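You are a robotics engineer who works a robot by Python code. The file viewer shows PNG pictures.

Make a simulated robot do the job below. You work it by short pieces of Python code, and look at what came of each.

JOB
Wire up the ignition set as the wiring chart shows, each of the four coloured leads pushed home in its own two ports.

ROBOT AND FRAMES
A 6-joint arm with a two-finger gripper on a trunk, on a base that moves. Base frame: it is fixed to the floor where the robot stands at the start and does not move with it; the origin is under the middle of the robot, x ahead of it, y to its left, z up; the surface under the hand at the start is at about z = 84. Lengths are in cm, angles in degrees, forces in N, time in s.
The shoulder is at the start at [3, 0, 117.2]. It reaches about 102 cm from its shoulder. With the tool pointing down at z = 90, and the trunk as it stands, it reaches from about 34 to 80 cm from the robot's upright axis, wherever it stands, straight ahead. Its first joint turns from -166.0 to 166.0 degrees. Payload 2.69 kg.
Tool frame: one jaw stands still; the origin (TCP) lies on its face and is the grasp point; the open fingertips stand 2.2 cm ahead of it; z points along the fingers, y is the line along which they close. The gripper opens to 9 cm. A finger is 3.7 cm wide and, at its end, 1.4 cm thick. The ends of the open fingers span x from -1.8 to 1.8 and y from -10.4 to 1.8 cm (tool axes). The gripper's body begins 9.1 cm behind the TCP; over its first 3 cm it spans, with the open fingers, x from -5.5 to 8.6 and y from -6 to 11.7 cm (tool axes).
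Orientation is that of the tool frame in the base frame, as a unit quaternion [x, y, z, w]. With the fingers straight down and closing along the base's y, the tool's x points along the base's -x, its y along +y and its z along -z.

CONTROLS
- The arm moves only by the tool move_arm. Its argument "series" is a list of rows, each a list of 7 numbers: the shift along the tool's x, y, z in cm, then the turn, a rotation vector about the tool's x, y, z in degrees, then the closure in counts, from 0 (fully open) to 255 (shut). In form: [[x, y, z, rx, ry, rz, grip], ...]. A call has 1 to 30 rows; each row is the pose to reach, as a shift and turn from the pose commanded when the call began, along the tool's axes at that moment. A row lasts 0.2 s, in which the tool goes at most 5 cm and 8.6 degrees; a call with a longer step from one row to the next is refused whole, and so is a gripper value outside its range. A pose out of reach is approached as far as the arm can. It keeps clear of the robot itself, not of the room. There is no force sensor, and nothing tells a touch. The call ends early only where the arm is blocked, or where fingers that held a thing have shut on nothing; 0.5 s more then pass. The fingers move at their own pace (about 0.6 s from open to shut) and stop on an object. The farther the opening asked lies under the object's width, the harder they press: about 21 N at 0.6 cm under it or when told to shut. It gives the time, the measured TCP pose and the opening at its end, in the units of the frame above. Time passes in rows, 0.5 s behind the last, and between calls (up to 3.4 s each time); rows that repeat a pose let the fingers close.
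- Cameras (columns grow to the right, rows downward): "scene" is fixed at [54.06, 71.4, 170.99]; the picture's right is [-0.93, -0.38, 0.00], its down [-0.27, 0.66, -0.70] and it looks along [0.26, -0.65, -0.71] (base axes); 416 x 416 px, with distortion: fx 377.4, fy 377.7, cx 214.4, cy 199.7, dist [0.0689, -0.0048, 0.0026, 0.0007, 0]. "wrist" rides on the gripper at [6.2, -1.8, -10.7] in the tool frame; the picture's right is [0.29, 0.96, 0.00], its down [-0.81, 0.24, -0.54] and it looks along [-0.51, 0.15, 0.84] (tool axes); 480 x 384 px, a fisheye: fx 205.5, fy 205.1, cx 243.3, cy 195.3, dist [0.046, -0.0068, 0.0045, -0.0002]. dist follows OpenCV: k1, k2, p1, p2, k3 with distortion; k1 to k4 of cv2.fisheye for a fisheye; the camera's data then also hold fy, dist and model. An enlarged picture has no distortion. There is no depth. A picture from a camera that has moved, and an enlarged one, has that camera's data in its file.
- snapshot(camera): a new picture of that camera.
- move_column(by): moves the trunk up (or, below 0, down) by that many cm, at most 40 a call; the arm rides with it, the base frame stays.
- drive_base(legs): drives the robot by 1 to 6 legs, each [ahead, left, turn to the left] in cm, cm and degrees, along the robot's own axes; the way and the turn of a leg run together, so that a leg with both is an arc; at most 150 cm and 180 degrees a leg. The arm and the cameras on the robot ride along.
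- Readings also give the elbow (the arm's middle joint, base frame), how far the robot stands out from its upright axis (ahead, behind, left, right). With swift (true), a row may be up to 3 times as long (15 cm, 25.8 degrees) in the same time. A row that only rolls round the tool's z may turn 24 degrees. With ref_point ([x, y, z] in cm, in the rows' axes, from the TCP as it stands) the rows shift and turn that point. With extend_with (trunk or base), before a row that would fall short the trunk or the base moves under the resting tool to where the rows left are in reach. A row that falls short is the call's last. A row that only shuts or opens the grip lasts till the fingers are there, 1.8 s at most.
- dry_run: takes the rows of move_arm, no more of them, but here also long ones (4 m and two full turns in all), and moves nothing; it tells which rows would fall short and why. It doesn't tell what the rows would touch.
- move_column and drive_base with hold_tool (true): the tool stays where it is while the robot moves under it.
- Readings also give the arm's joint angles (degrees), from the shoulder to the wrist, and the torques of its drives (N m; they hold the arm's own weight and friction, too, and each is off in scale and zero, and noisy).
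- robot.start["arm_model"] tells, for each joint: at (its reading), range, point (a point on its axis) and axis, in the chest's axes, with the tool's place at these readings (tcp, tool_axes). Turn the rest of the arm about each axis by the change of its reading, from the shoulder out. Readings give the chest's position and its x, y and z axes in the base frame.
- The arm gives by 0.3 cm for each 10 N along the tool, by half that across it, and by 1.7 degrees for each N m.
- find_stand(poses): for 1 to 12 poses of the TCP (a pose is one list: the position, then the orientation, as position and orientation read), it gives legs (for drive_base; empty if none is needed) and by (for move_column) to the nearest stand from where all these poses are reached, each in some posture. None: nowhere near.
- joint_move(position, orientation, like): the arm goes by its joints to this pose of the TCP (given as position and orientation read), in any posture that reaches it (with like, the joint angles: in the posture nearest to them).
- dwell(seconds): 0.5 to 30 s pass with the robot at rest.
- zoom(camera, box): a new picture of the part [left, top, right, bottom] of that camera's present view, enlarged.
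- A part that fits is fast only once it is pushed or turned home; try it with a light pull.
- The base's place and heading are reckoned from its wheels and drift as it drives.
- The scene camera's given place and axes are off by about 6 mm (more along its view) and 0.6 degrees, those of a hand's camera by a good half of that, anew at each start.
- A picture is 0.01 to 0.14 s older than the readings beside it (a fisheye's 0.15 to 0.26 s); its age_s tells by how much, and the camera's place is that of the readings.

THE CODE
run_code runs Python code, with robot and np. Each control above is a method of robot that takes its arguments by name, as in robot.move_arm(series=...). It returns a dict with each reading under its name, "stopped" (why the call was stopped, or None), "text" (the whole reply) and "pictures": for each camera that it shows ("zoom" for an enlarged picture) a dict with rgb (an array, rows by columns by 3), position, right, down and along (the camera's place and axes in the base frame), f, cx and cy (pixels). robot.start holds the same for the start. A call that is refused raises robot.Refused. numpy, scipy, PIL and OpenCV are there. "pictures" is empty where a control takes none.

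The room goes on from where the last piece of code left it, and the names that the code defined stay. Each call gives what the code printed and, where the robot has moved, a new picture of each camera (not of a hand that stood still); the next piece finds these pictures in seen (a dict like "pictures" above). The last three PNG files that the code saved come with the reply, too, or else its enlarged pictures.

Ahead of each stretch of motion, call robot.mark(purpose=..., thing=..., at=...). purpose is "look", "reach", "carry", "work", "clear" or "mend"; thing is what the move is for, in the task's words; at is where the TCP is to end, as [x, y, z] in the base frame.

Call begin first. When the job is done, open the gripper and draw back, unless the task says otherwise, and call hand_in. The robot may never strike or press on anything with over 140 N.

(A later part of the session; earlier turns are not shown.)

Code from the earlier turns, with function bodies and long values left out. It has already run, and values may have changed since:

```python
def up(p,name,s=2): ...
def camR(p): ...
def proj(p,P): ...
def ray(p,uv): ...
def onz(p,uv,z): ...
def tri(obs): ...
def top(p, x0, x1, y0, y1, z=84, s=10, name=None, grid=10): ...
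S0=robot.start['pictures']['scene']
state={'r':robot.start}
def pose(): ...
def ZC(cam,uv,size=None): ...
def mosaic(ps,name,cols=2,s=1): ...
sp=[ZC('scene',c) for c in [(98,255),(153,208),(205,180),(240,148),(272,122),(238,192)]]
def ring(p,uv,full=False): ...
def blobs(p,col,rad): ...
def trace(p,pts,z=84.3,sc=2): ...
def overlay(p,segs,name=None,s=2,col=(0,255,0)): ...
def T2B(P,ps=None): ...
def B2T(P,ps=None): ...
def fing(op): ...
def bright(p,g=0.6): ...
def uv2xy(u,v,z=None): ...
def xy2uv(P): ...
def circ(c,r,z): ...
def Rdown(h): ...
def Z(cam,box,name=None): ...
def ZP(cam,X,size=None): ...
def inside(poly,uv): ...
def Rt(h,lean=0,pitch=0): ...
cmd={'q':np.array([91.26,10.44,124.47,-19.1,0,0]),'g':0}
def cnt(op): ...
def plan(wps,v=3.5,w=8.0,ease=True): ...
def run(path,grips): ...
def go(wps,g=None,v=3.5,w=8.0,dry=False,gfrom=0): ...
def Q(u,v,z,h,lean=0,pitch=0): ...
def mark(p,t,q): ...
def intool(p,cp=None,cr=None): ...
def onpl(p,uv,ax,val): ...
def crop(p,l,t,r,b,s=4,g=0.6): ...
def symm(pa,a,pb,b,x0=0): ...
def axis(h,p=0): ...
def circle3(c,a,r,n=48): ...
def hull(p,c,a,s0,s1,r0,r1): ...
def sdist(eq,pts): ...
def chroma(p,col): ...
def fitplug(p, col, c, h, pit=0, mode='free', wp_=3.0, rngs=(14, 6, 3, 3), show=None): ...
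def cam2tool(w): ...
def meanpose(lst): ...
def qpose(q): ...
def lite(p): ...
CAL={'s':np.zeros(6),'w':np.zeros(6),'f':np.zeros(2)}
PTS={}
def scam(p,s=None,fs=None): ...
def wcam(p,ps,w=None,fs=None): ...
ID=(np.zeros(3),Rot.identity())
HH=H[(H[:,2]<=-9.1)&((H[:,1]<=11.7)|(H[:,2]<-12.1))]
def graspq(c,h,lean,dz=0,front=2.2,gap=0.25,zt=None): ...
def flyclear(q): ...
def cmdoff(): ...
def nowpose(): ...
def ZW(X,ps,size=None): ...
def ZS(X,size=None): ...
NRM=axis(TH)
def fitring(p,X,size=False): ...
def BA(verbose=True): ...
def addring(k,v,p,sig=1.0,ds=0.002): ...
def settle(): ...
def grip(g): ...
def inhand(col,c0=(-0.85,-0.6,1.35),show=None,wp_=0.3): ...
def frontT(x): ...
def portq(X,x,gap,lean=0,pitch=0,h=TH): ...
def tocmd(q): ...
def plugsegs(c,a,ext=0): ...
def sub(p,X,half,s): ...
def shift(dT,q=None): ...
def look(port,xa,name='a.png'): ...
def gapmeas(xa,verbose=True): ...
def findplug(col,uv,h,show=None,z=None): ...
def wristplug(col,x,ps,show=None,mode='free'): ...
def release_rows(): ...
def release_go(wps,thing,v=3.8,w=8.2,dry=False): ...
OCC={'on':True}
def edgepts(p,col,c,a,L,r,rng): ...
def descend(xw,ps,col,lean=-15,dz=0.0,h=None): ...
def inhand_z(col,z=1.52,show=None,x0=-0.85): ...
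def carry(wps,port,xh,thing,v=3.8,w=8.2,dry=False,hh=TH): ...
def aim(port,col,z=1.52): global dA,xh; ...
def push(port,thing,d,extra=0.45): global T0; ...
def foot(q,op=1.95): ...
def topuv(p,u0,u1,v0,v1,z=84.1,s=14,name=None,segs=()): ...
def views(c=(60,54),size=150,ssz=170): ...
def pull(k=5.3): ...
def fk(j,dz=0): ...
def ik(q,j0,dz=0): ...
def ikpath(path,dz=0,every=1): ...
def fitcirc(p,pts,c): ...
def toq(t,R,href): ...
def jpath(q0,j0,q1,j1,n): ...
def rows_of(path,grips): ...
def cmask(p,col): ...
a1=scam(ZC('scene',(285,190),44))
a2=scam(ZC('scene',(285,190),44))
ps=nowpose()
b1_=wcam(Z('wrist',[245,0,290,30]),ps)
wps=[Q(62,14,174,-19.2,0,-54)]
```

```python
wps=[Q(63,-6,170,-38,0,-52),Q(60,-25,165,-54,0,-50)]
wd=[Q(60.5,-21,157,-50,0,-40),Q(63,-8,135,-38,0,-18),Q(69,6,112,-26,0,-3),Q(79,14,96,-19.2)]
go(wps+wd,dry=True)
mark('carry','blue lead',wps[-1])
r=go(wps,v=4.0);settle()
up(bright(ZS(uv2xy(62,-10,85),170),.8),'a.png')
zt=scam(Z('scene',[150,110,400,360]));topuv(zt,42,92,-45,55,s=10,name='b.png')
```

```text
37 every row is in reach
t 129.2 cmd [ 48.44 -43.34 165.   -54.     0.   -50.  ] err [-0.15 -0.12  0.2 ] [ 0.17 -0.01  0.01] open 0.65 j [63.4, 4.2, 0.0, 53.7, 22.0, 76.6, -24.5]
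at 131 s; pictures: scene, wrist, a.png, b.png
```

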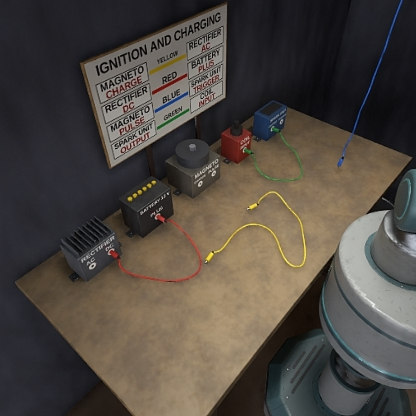

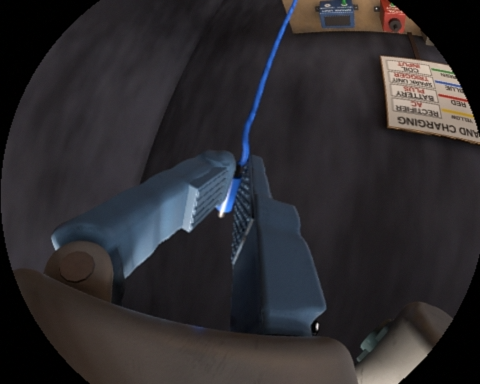

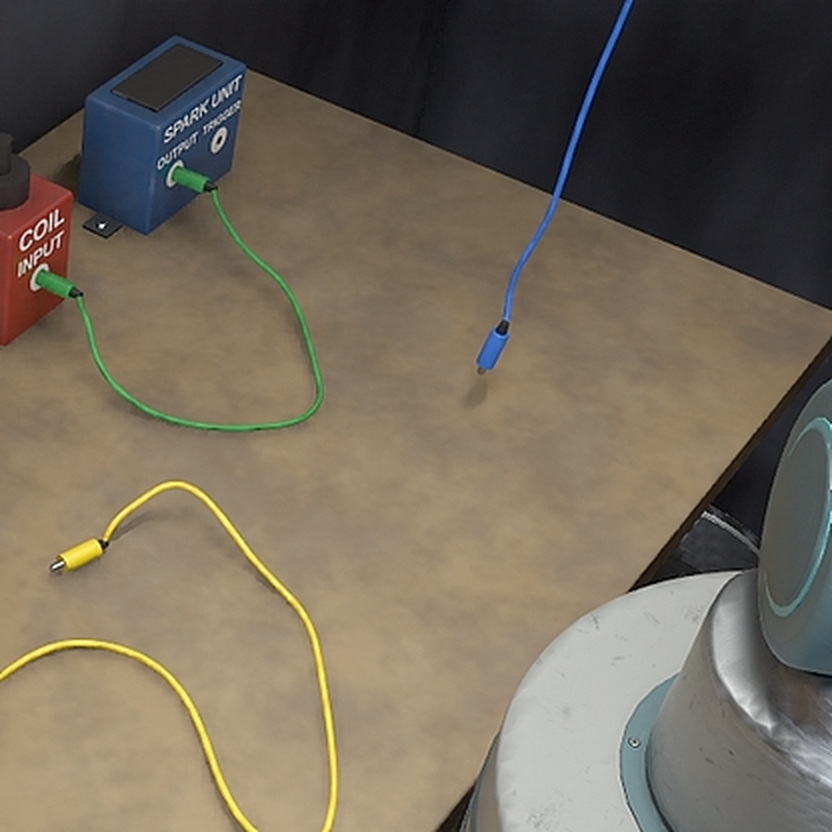

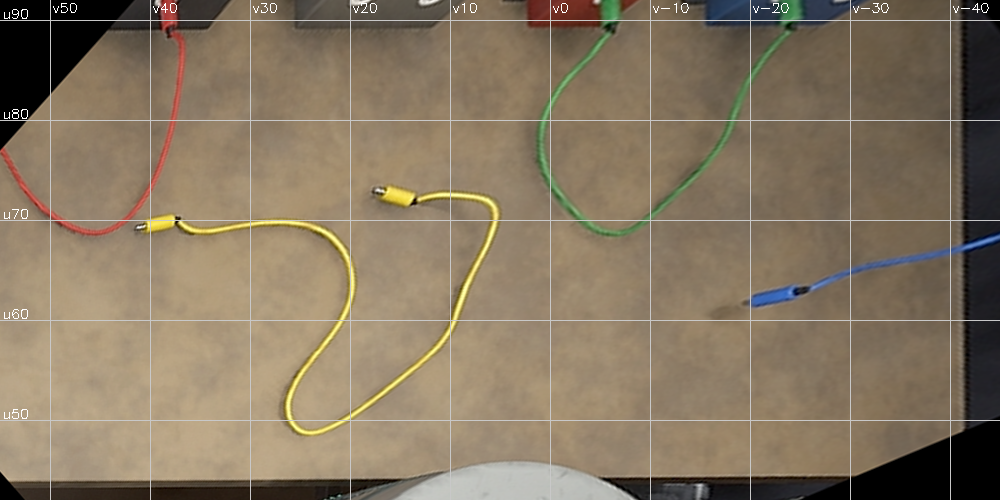

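```python
print('wall',xy2uv(onz(scam(S0),(405,227),0)))
xh=inhand_z('blue',1.56,None,-1.15)
wps=[Q(58,-9,165,-46,0,-48),Q(57,-10,161.5,-46,0,-45),Q(56,-24,154,-47,0,-38),Q(57,-34,140,-42,0,-22),Q(63,-36,121,-32,0,-6),Q(74,-32,103,-22,0,0),Q(81.5,-25,93,-19.2)]
carry(wps,'TRIGGER',xh,'blue lead',dry=True)
```

```text
wall [ 40.13472877 -97.66891191   0.        ]
in hand [ -1.22  -0.59   1.56 180.02  -0.  ] 0.06 19 open 0.65
32 every row is in reach
at 134 s; pictures: scene, wrist, 389_zoom.png
```

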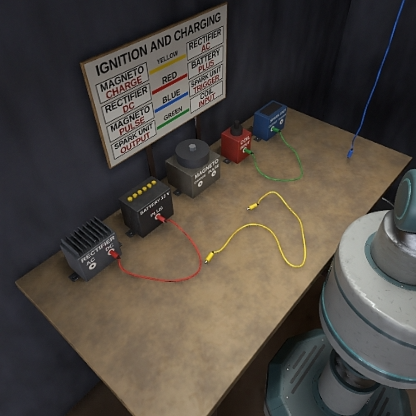

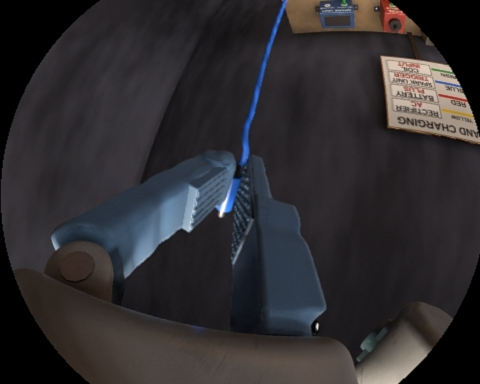

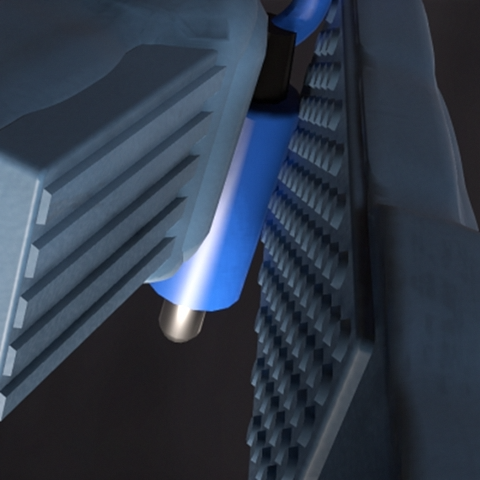

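```python
mark('carry','blue lead',tocmd(portq(PTS['TRIGGER'],xh,2.2)))
r=go(wps[:4],v=3.0);settle()
up(bright(ZS(uv2xy(62,-10,85),170),.8),'a.png')
```

```text
t 138.8 cmd [ 42.65 -50.85 140.   -42.     0.   -22.  ] err [-0.28 -0.09  0.28] [-0.04  0.13 -0.21] open 0.6 j [67.7, 17.2, 0.0, 67.1, 15.4, 80.0, -45.5]
at 140 s; pictures: scene, wrist, a.png
```

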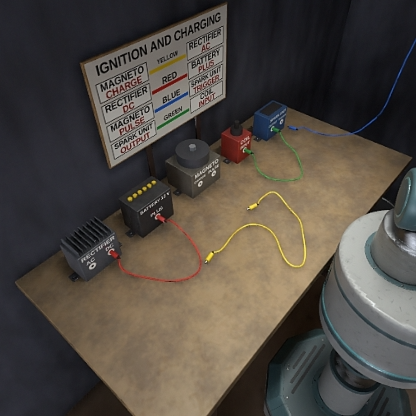

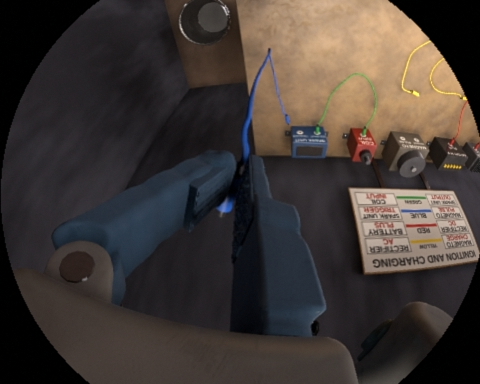

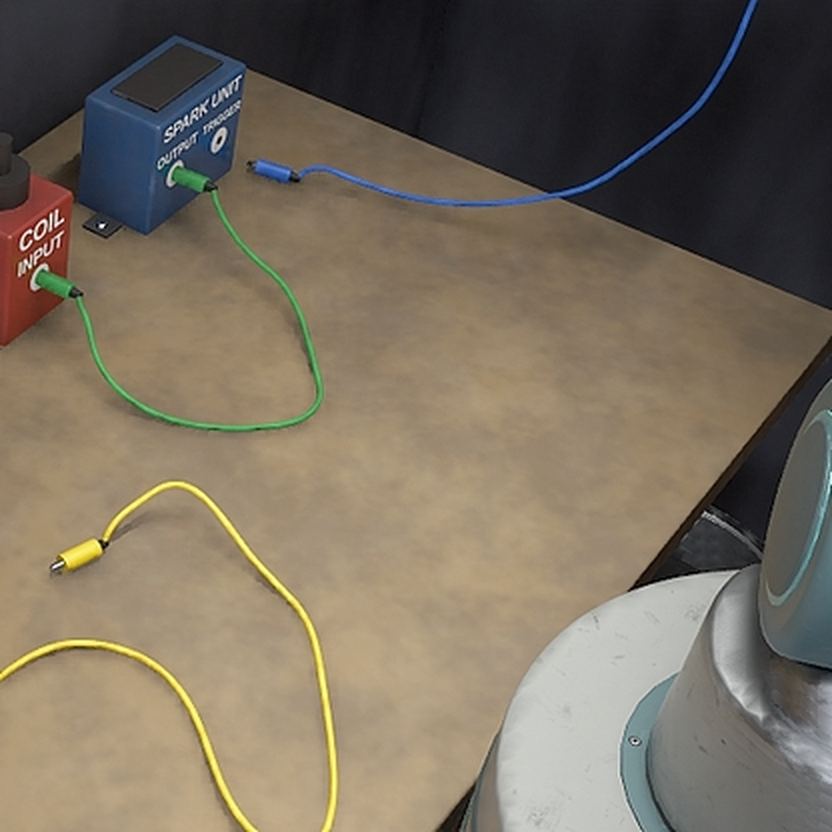

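```python
xh=inhand_z('blue',1.6,None,-1.2)
if abs(xh[0]+1.25)>.3: xh=np.array([-1.25,-.6,1.6,180,0])
wps=[Q(59,-20,125,-32,0,-9),Q(66,-2,108,-22,0,0),Q(77,10,97,-19.2),Q(82,14.6,92,-19.2)]
carry(wps,'PULSE',xh,'blue lead',v=3.6)
aim('PULSE','blue',1.6)
up(ZS(uv2xy(72,-5,85),170),'b.png')
```

```text
in hand [ -1.26  -0.63   1.6  177.79   0.  ] 0.29 21 open 0.6
t 147.0 cmd [ 85.07 -12.59  89.86 -19.2    0.     0.  ] err [-0.32 -0.14  0.16] [0.17 0.32 0.03] open 0.6 j [2.4, 45.1, 0.0, 101.2, -0.4, 33.6, -1.9]
in hand [ -1.24  -0.59   1.6  180.22  -0.  ] 0.18 19 open 0.6
[89.11 15.25 88.36] [89.07 15.34 88.38] 0.18 d [-2.26 -0.03  0.02]
at 147 s; pictures: scene, wrist, a.png, b.png
```

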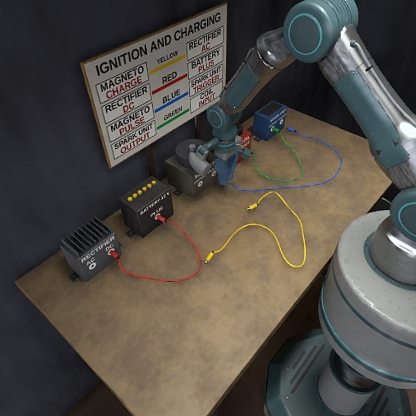

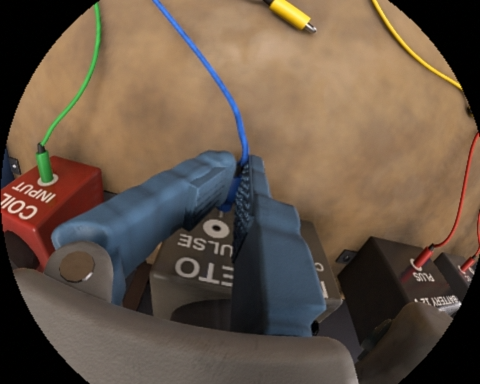

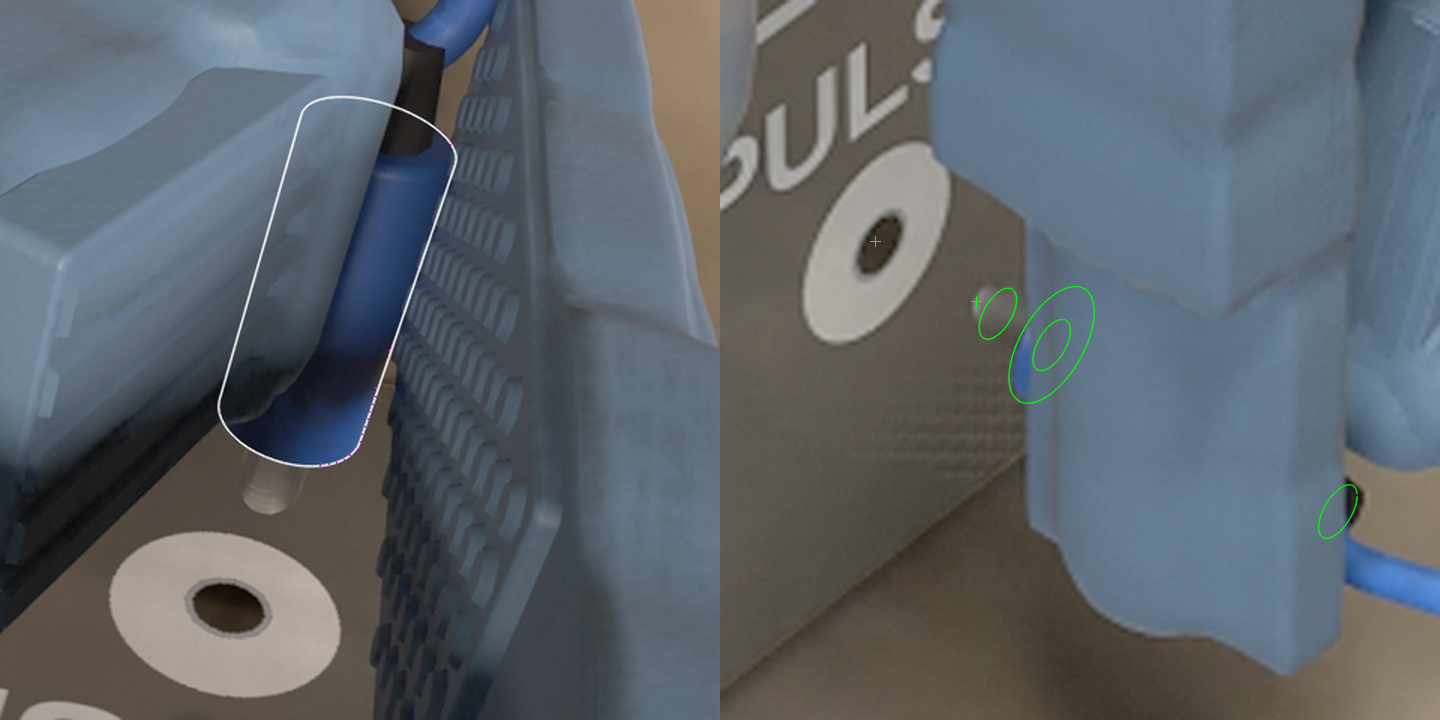

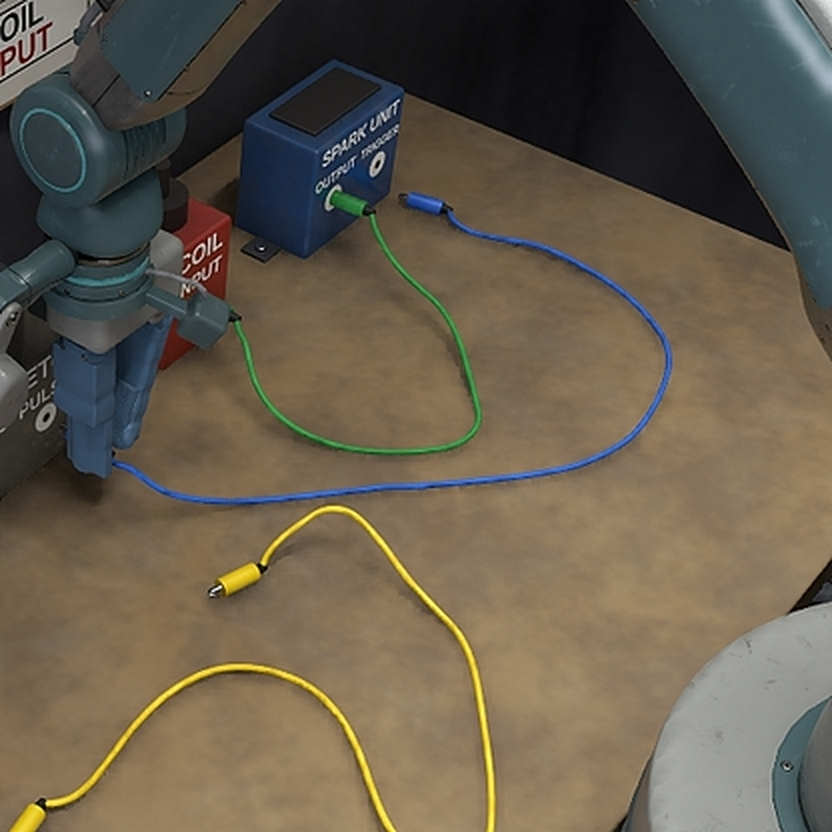

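```python
push('PULSE','blue lead',np.array([dA[0],dA[1],dA[2]-0.0]),0.62)
```

```text
t 148.8 cmd [ 87.78 -13.57  89.84 -19.2    0.     0.  ] err [-0.69  0.19  0.1 ] [0.04 0.92 0.14] open 0.6 j [2.3, 48.0, 0.0, 95.1, -0.3, 37.7, -1.8]
[1.74, -25.79, 2.06, -6.47, 0.45, 0.07, -0.11] [3.52, -29.47, 1.54, -14.27, 0.04, -3.8, 0.06]
edges [[0.6, 1.04], [0.6, 1.04], [0.6, 1.04], [0.6, 1.04], [0.6, 1.03]] gap -0.008
at 149 s; pictures: scene, wrist, a.png
```

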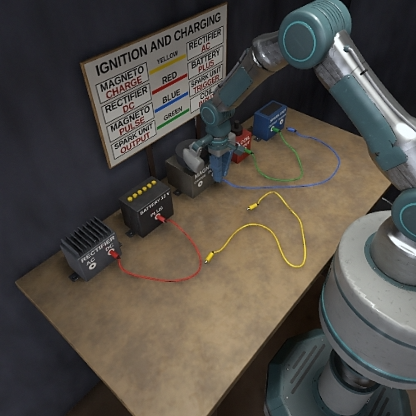

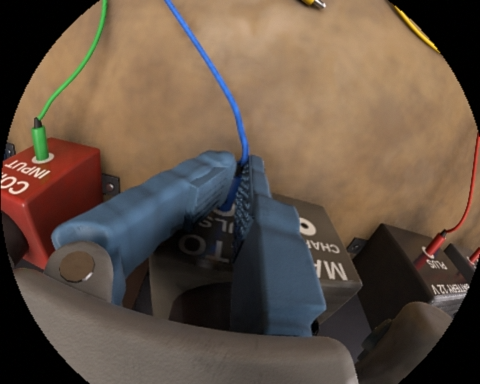

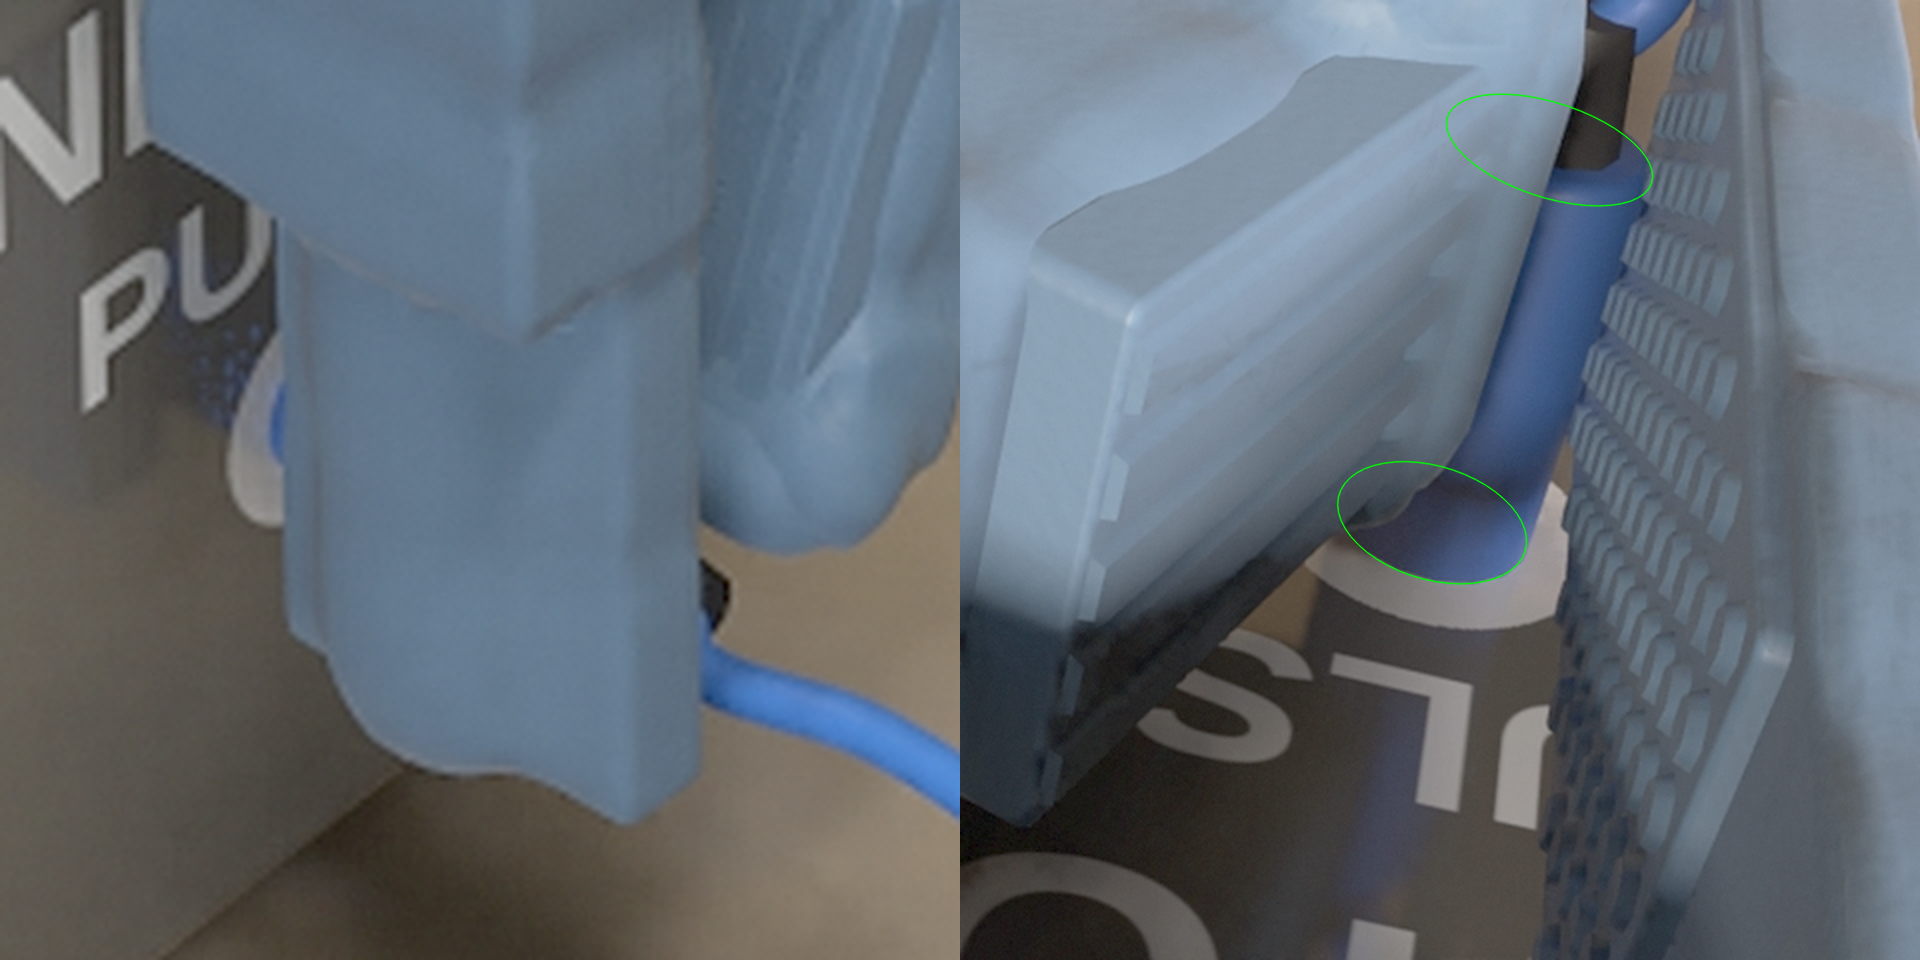

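```python
pull(4.8)
BA(False);CAL['zp']=84.40
sh=[];xs=findplug('blue',(293,129),-12,sh,84.5);mosaic(sh,'a.png',s=2)
# spark unit's top
def onface(p,uv,X):
    d=ray(p,uv);o=p['position'];return o+d*((X-o)@NRM)/(d@NRM)
p4=scam(sp[4]);print([xy2uv(onface(p4,q,PTS['TRIGGER'])).round(1) for q in[(604-416,603-416),(712-416,531-416),(591-416,739-416)]],xy2uv(PTS['TRIGGER']))
qg=tocmd(graspq(xs[:3],xs[3],-15));qa=qg.copy();qa[2]+=2.2
P=xy2uv(T2B(HH,qpose(qg)));print('housing',P.min(0),P.max(0))
print('body',xy2uv(T2B([[x,y,-9.1] for x in(-2.6,-5.5) for y in(-6,-3,2.5)],qpose(qg))).round(1))
wps=[Q(82,8,97,-19.2),Q(80,-15,98,-15,-7),Q(82.5,-26,93,xs[3],-14),qa]
release_go(wps+[qg],'blue lead',dry=True);ikpath(plan(wps+[qg]),every=6)
```

```text
t 150.0 cmd [ 86.92 -13.27  89.84 -19.2    0.     0.  ] err [ 0.13 -0.11  0.05] [ 0.19 -0.26 -0.09] open 0.6 j [2.4, 47.2, 0.0, 96.7, -0.3, 35.8, -2.0]
0.90625 [2.69, -26.52, 1.93, -4.08, 0.16, 1.34, -0.02]
edges [[0.61, 1.07], [0.61, 1.08], [0.61, 1.08], [0.61, 1.07], [0.62, 1.07]] gap 0.014
scene [-1.02  0.95  0.34 -0.15 -0.27  0.11] wrist [-0.01  0.13 -0.02  0.34  0.13 -0.23] [0.05 0.04 0.08 0.12 0.14 0.14] f [0.04 0.01] zp,R,r [84.47   1.063  0.617] [0.098 0.003 0.003] rms 0.34
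dres [-0.7  0.9 -0.   0.  -0.3  0.2  0.1 -0.4 -0.3 -0.3 -0.2 -0.   0.5  0.1  0.1 -0.3 -0.1  0.7 -0.2  0.2  0.1  0.1  0.2  0.1 -0.1]
scene [ 86.14 -27.46  84.5 ] -6.8 0.07 93
[array([ 89.2, -14.9,  94.5]), array([ 89.2, -26.7,  94. ]), array([ 89.2, -15.2,  84.2])] [ 89.22334624 -24.24709895  88.51223124]
housing [ 81.20306374 -23.94746923  96.14310737] [ 89.76924056 -17.82751564 105.02690433]
body [[ 89.7 -34.4  93. ]
 [ 89.1 -31.6  93.8]
 [ 87.9 -26.4  95.2]
 [ 92.5 -33.8  93. ]
 [ 91.9 -30.9  93.8]
 [ 90.8 -25.8  95.2]]
17 every row is in reach
[85.8 15.2 91. ] [-19.   0.] [ 3. 46.  0. 97. -0. 37. -3.] 0.0
[80.  -1.3 97.7] [-18.  -2.] [ 22.  37.  -0. 101.   2.  42. -24.] 0.0
[ 81.1 -20.7  96.6] [-11. -10.] [ 39.  54.   0.  69.   8.  64. -51.] 0.0
[ 85.4 -27.   87.5] [ -7. -15.] [ 41.  83.   0.  24.   9.  85. -55.] 0.0
[ 85.4 -27.   85.8] [ -7. -15.] [ 41.  85.   0.  22.   9.  85. -55.] 0.0
at 150 s; pictures: scene, wrist, a.png
```

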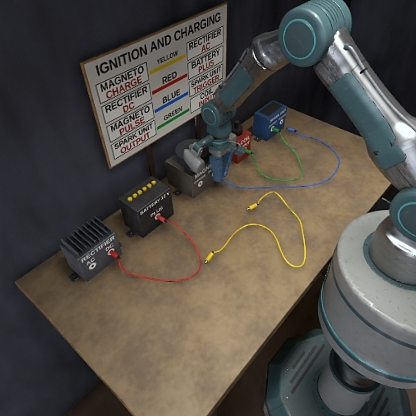

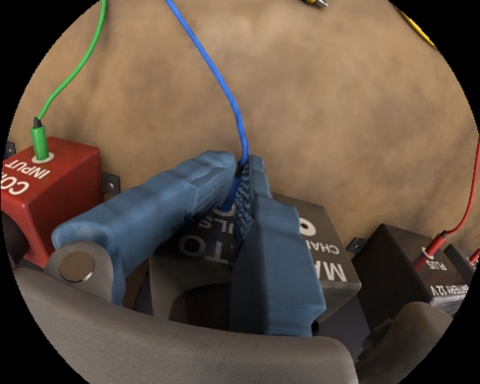

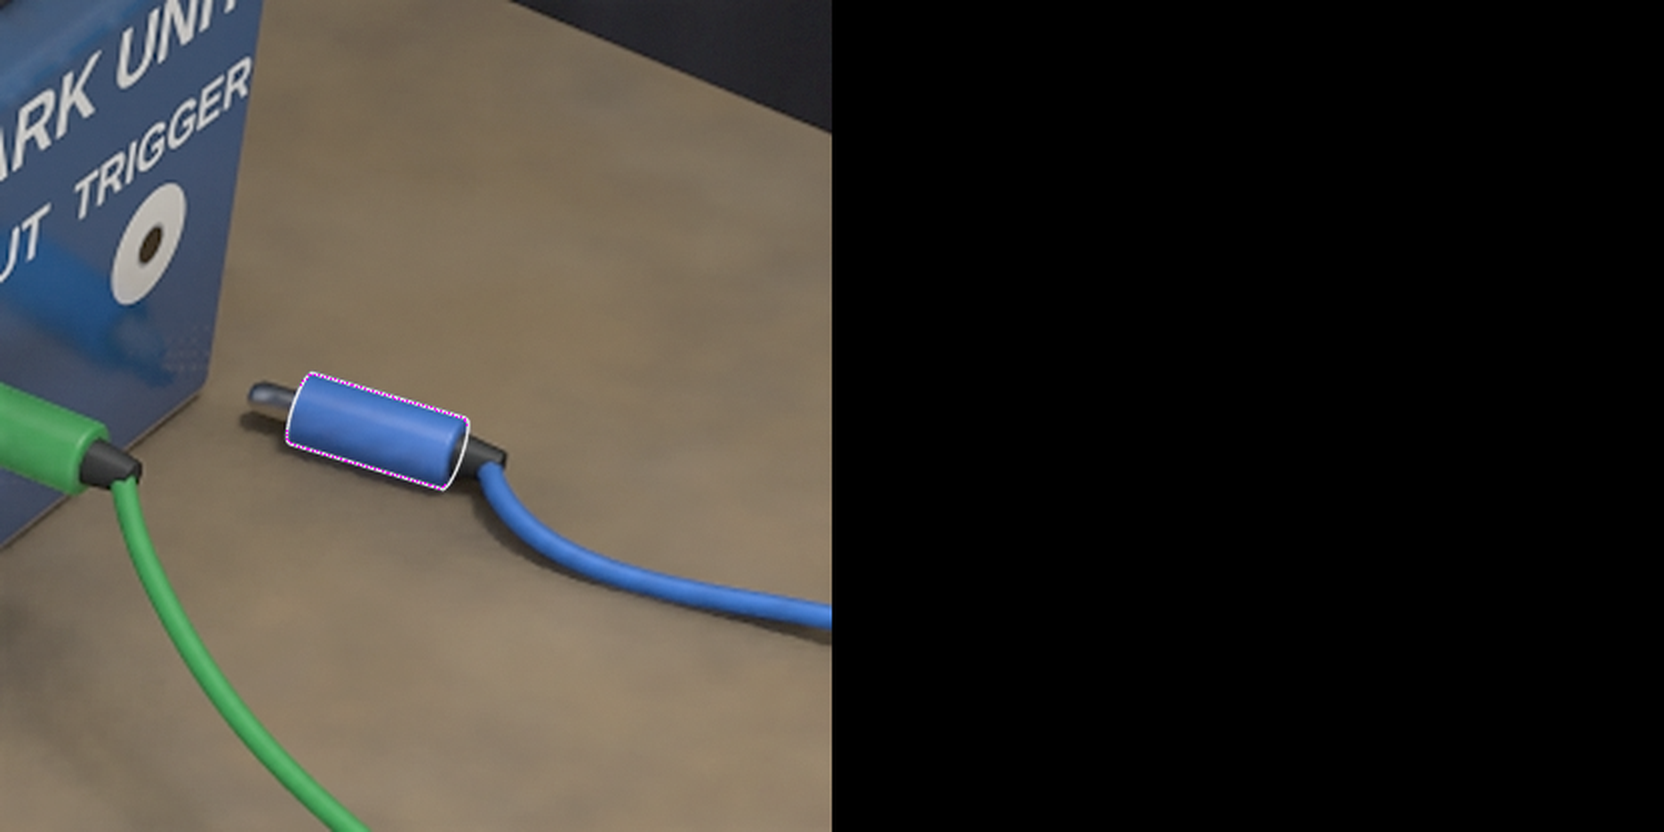

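```python
release_go(wps,'blue lead')
mark('reach','blue lead',qg)
r=go(wps,v=4.0);settle();ps=nowpose()
x0=xs.copy();x0[2]=84.42
sh=[];xf=wristplug('blue',x0,ps,sh,'free');xw=wristplug('blue',x0,ps,sh,'z')
sh.append(ZS(PTS['PULSE']-2*NRM,36)['rgb']);sh.append(bright(ZS(T2B([0,0,-5],ps),60))['rgb']);mosaic(sh,'a.png',cols=2,s=1.3)
try:
    p=ZW(PTS['TRIGGER'],ps);up(p,'b.png',1)
except Exception as e: print(e)
```

```text
t 151.9 cmd [ 86.46 -12.79  92.44 -19.2    0.     0.  ] err [-0.4  -0.19 -0.09] [-0.21  0.15 -0.2 ] open 2.02 j [2.3, 44.0, 0.0, 98.3, 0.2, 37.7, -2.5]
t 155.4 cmd [ 71.78 -53.58  88.01  -6.81 -15.     0.  ] err [-0.2  -0.36  0.21] [-0.06  0.33 -0.07] open 2.02 j [41.6, 81.3, 0.0, 26.6, 8.6, 84.4, -55.7]
wrist [ 86.07 -27.32  84.63] [-7.1  0. ] 0.19 92
wrist [ 86.19 -27.22  84.42] [-6.9 -0. ] 0.33 96
at 156 s; pictures: scene, wrist, a.png, b.png
```

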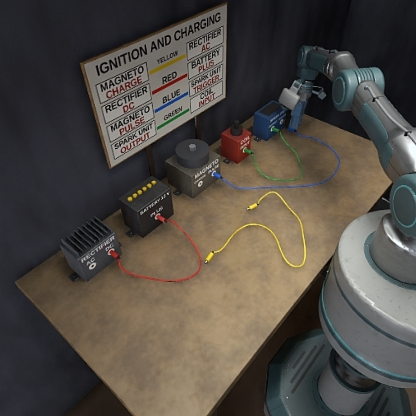

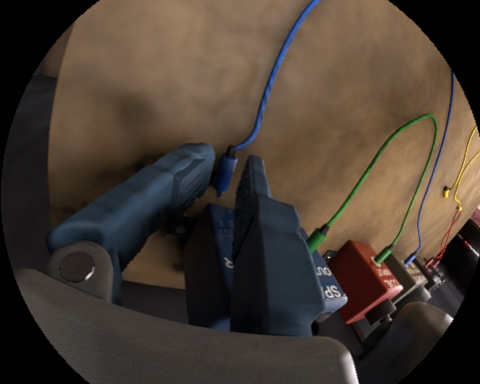

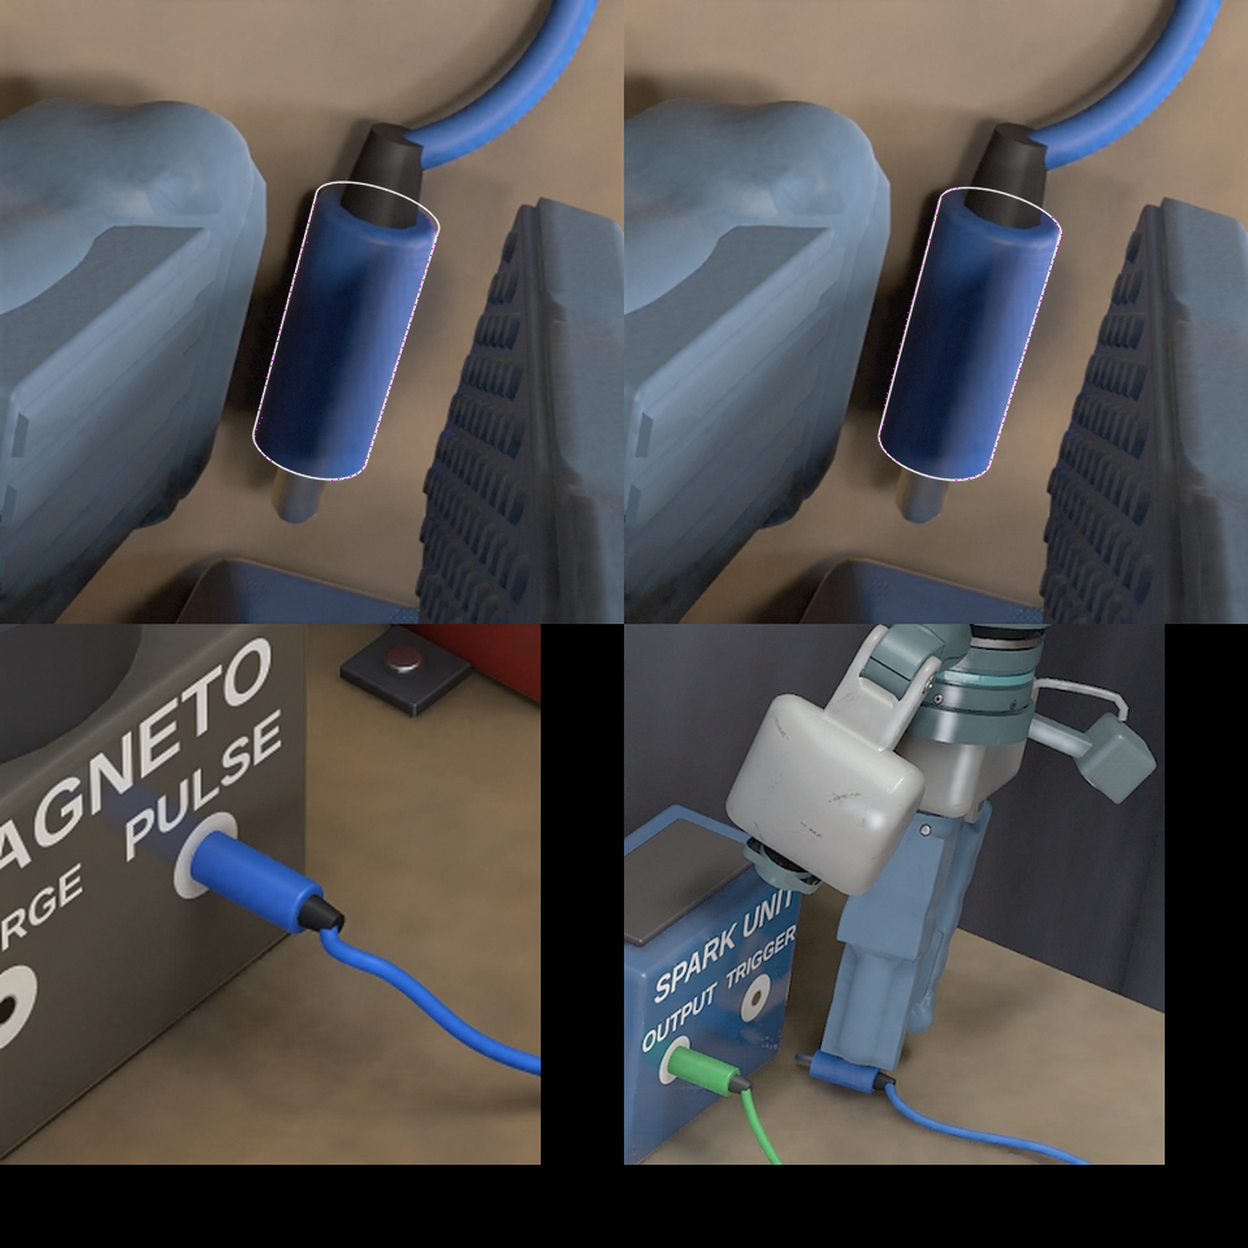

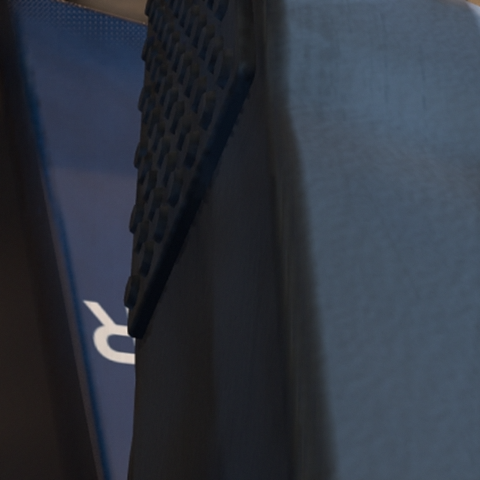

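```python
graspq.__defaults__=(0,2.2,0.22,None)
def descend(xw,ps,col,lean=-15,dz=0.0):
    h=cmd['q'][3]+((xw[3]-cmd['q'][3]+180)%360-180)
    q=graspq(xw[:3],h,lean,dz=dz);q[:3]+=cmd['q'][:3]-ps[0];print('d',(q-cmd['q']).round(2))
    path=list(plan([q],v=1.0));path=path+[q,q];r=run(path,[cmd['g']]*(len(path)-1)+[255]);r=settle();print(r['joint torques'],r['opening'])
    sh=[];x=inhand_z(col,zop(),sh);ps=nowpose();sh.append(bright(ZS(T2B([0,-1,1],ps),36))['rgb']);mosaic(sh,'a.png',s=1.5);return x
def zop(): return float(np.interp(state['r']['opening'],[0.5,0.6,0.72,0.83,1.0],[1.64,1.58,1.52,1.44,1.3]))
xm=0.7*xf+0.3*xw
xh=descend(xm,ps,'blue',dz=0.06)
```

```text
d [-0.04  0.26 -2.14 -0.22  0.    0.  ]
t 157.3 cmd [ 71.74 -53.32  85.86  -7.03 -15.     0.  ] err [-0.18 -0.43  0.5 ] [ 0.07  0.61 -0.25] open 1.07 j [41.5, 83.3, 0.0, 25.5, 8.5, 83.5, -55.6]
[1.29, -28.95, 2.04, -6.83, 0.56, -0.26, -0.09] 1.02
in hand [ -0.74  -0.65   1.3  174.36  -0.  ] 0.34 29 open 1.02
at 158 s; pictures: scene, wrist, a.png
```

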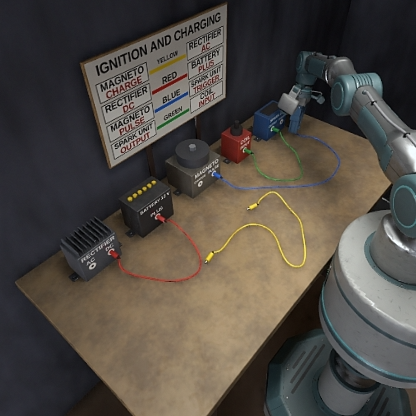

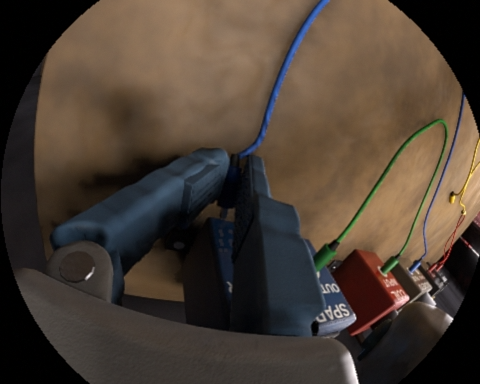

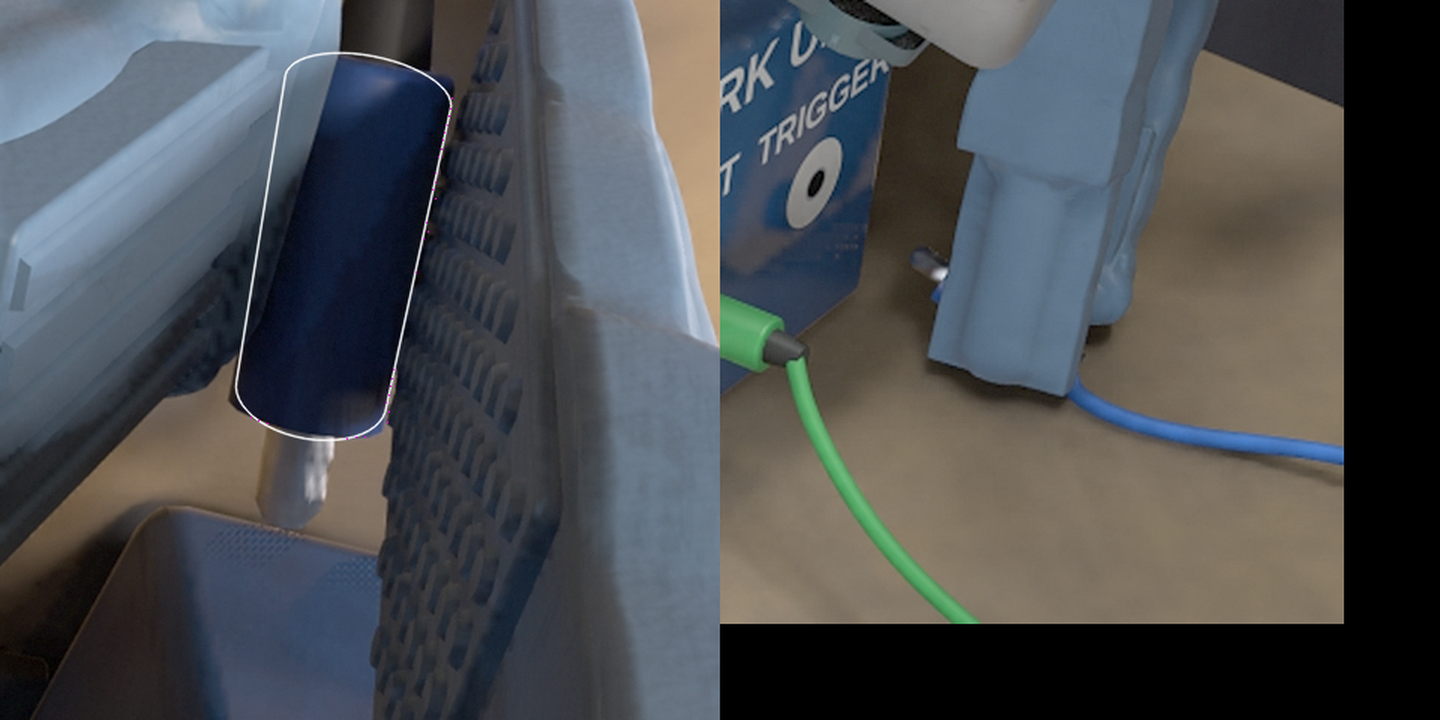

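```python
ps=nowpose()
wA=wcam(ZC('wrist',(232,190)),ID);wB=wcam(ZC('wrist',(245,160),50),ID);sA=ZS(T2B([0,-1,1.3],ps),24)
sh=[];OCC['on']=True
x,e,n=fitplug(wA,'blue',(-0.6,-0.62,1.1),180,-20,wp_=0.02,show=sh,rngs=(14,8,4,3));print(x.round(2),e,n)
mosaic([overlay(bright(wA,.5),plugsegs(x[:3],axis(x[3],x[4]))),overlay(bright(wB,.6),[])],'a.png')
overlay(bright(sA),[T2B(s,ps) for s in plugsegs(x[:3],axis(x[3],x[4]))]+[T2B([[1.55,.8,2.2]],ps),T2B([[-1.55,.8,2.2]],ps)],'b.png')
```

```text
[ -0.61  -0.67   1.22 176.12 -21.49   2.76   0.62] 0.213449956881675 33
at 158 s; pictures: a.png, b.png
```

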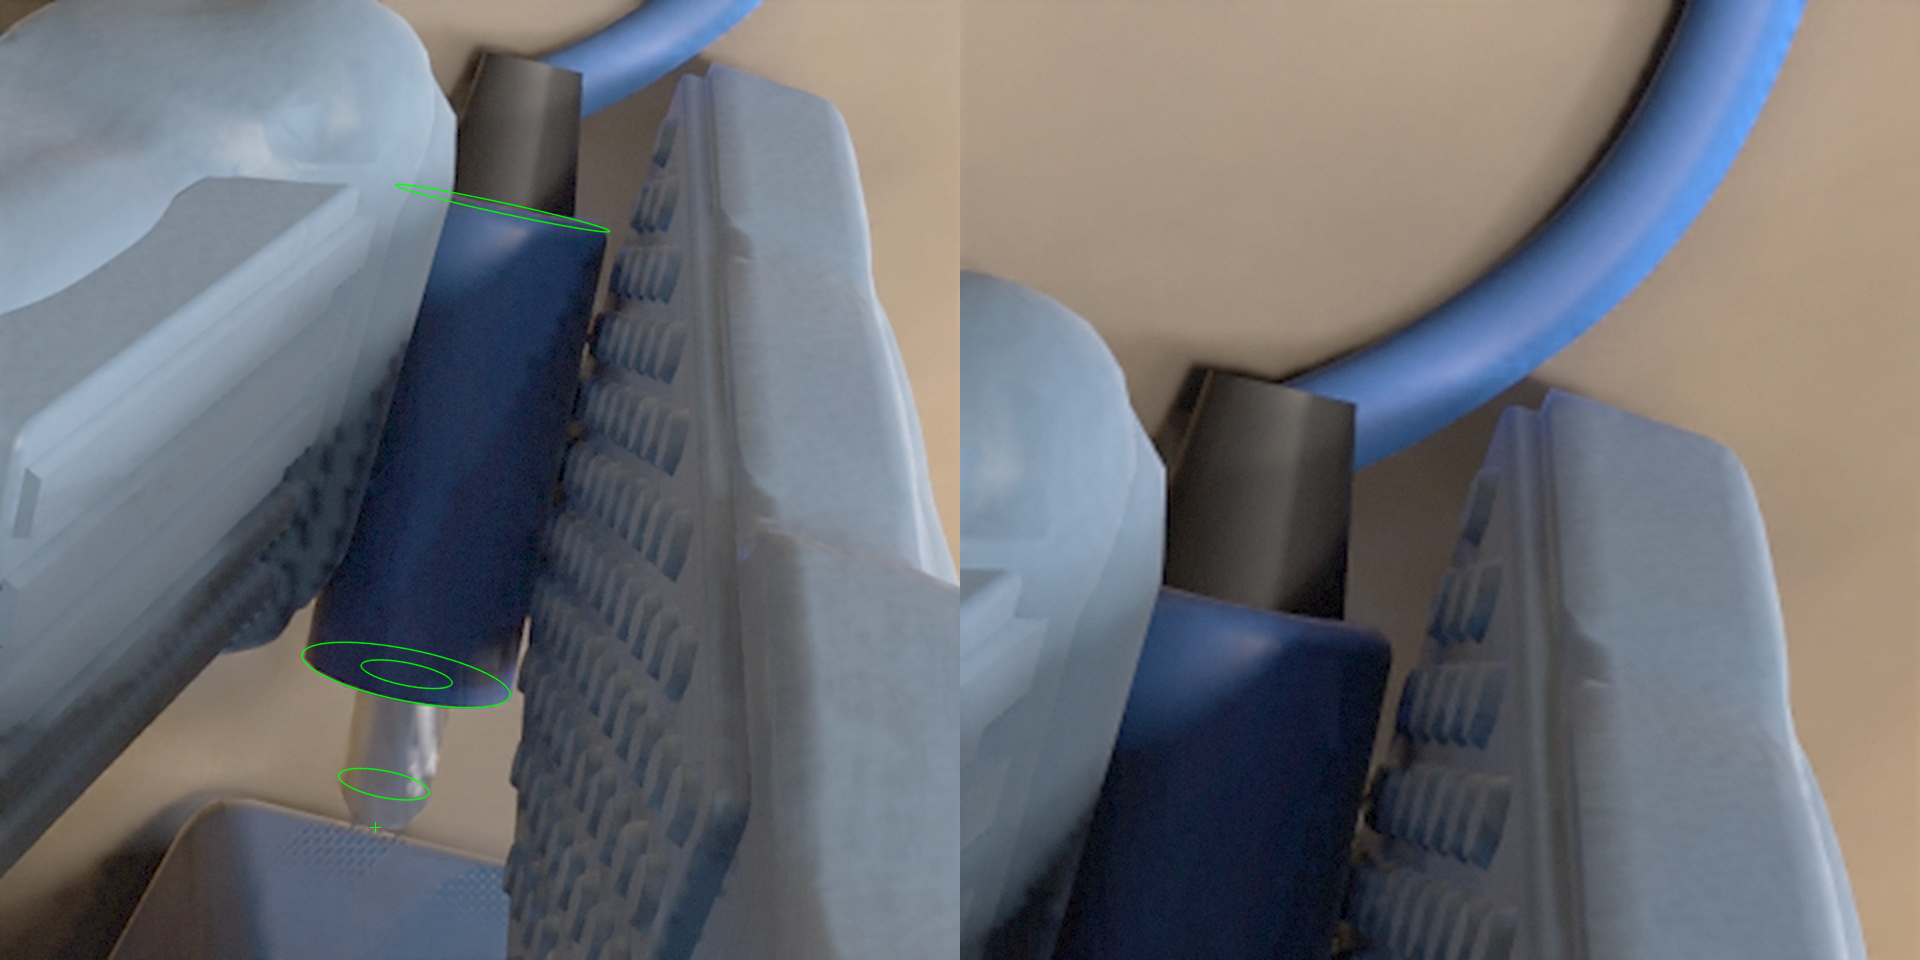

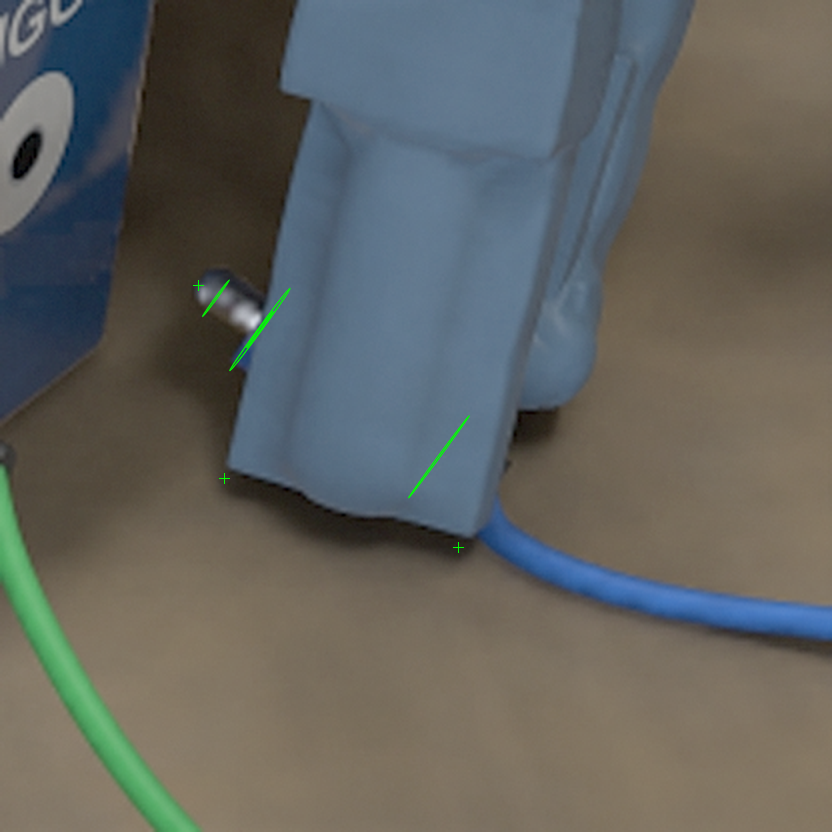

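```python
mark('mend','blue lead',cmd['q'])
r=grip(cnt(1.8));r=settle();print(r['joint torques'],r['position'],cmd['q']);ps=nowpose()
wA=wcam(ZC('wrist',(232,190)),ID);sA=ZS(T2B([0,-1,1.3],ps),24)
sh=[];x,e,n=fitplug(wA,'blue',(-0.75,-0.8,1.45),180,0,wp_=0.3,show=sh,rngs=(24,12,6,3));print(x.round(2),e,n)
mosaic([overlay(bright(wA,.5),plugsegs(x[:3],axis(x[3],x[4]))),overlay(bright(sA),[])],'a.png')
```

```text
t 158.5 cmd [ 71.74 -53.32  85.86  -7.03 -15.     0.  ] err [-0.21 -0.43  0.53] [0.17 0.3  0.29] open 1.79 j [41.6, 82.7, 0.0, 26.8, 8.7, 82.6, -55.4]
[2.01, -29.02, 1.7, -6.58, 0.57, -0.09, -0.1] [71.53, -53.75, 86.38] [ 71.74320017 -53.31568259  85.86450447  -7.03364794 -15.           0.        ]
[ -0.78  -0.7    1.42 175.31  -8.65   2.76   0.62] 0.5533634388241069 71
at 159 s; pictures: scene, wrist, a.png
```

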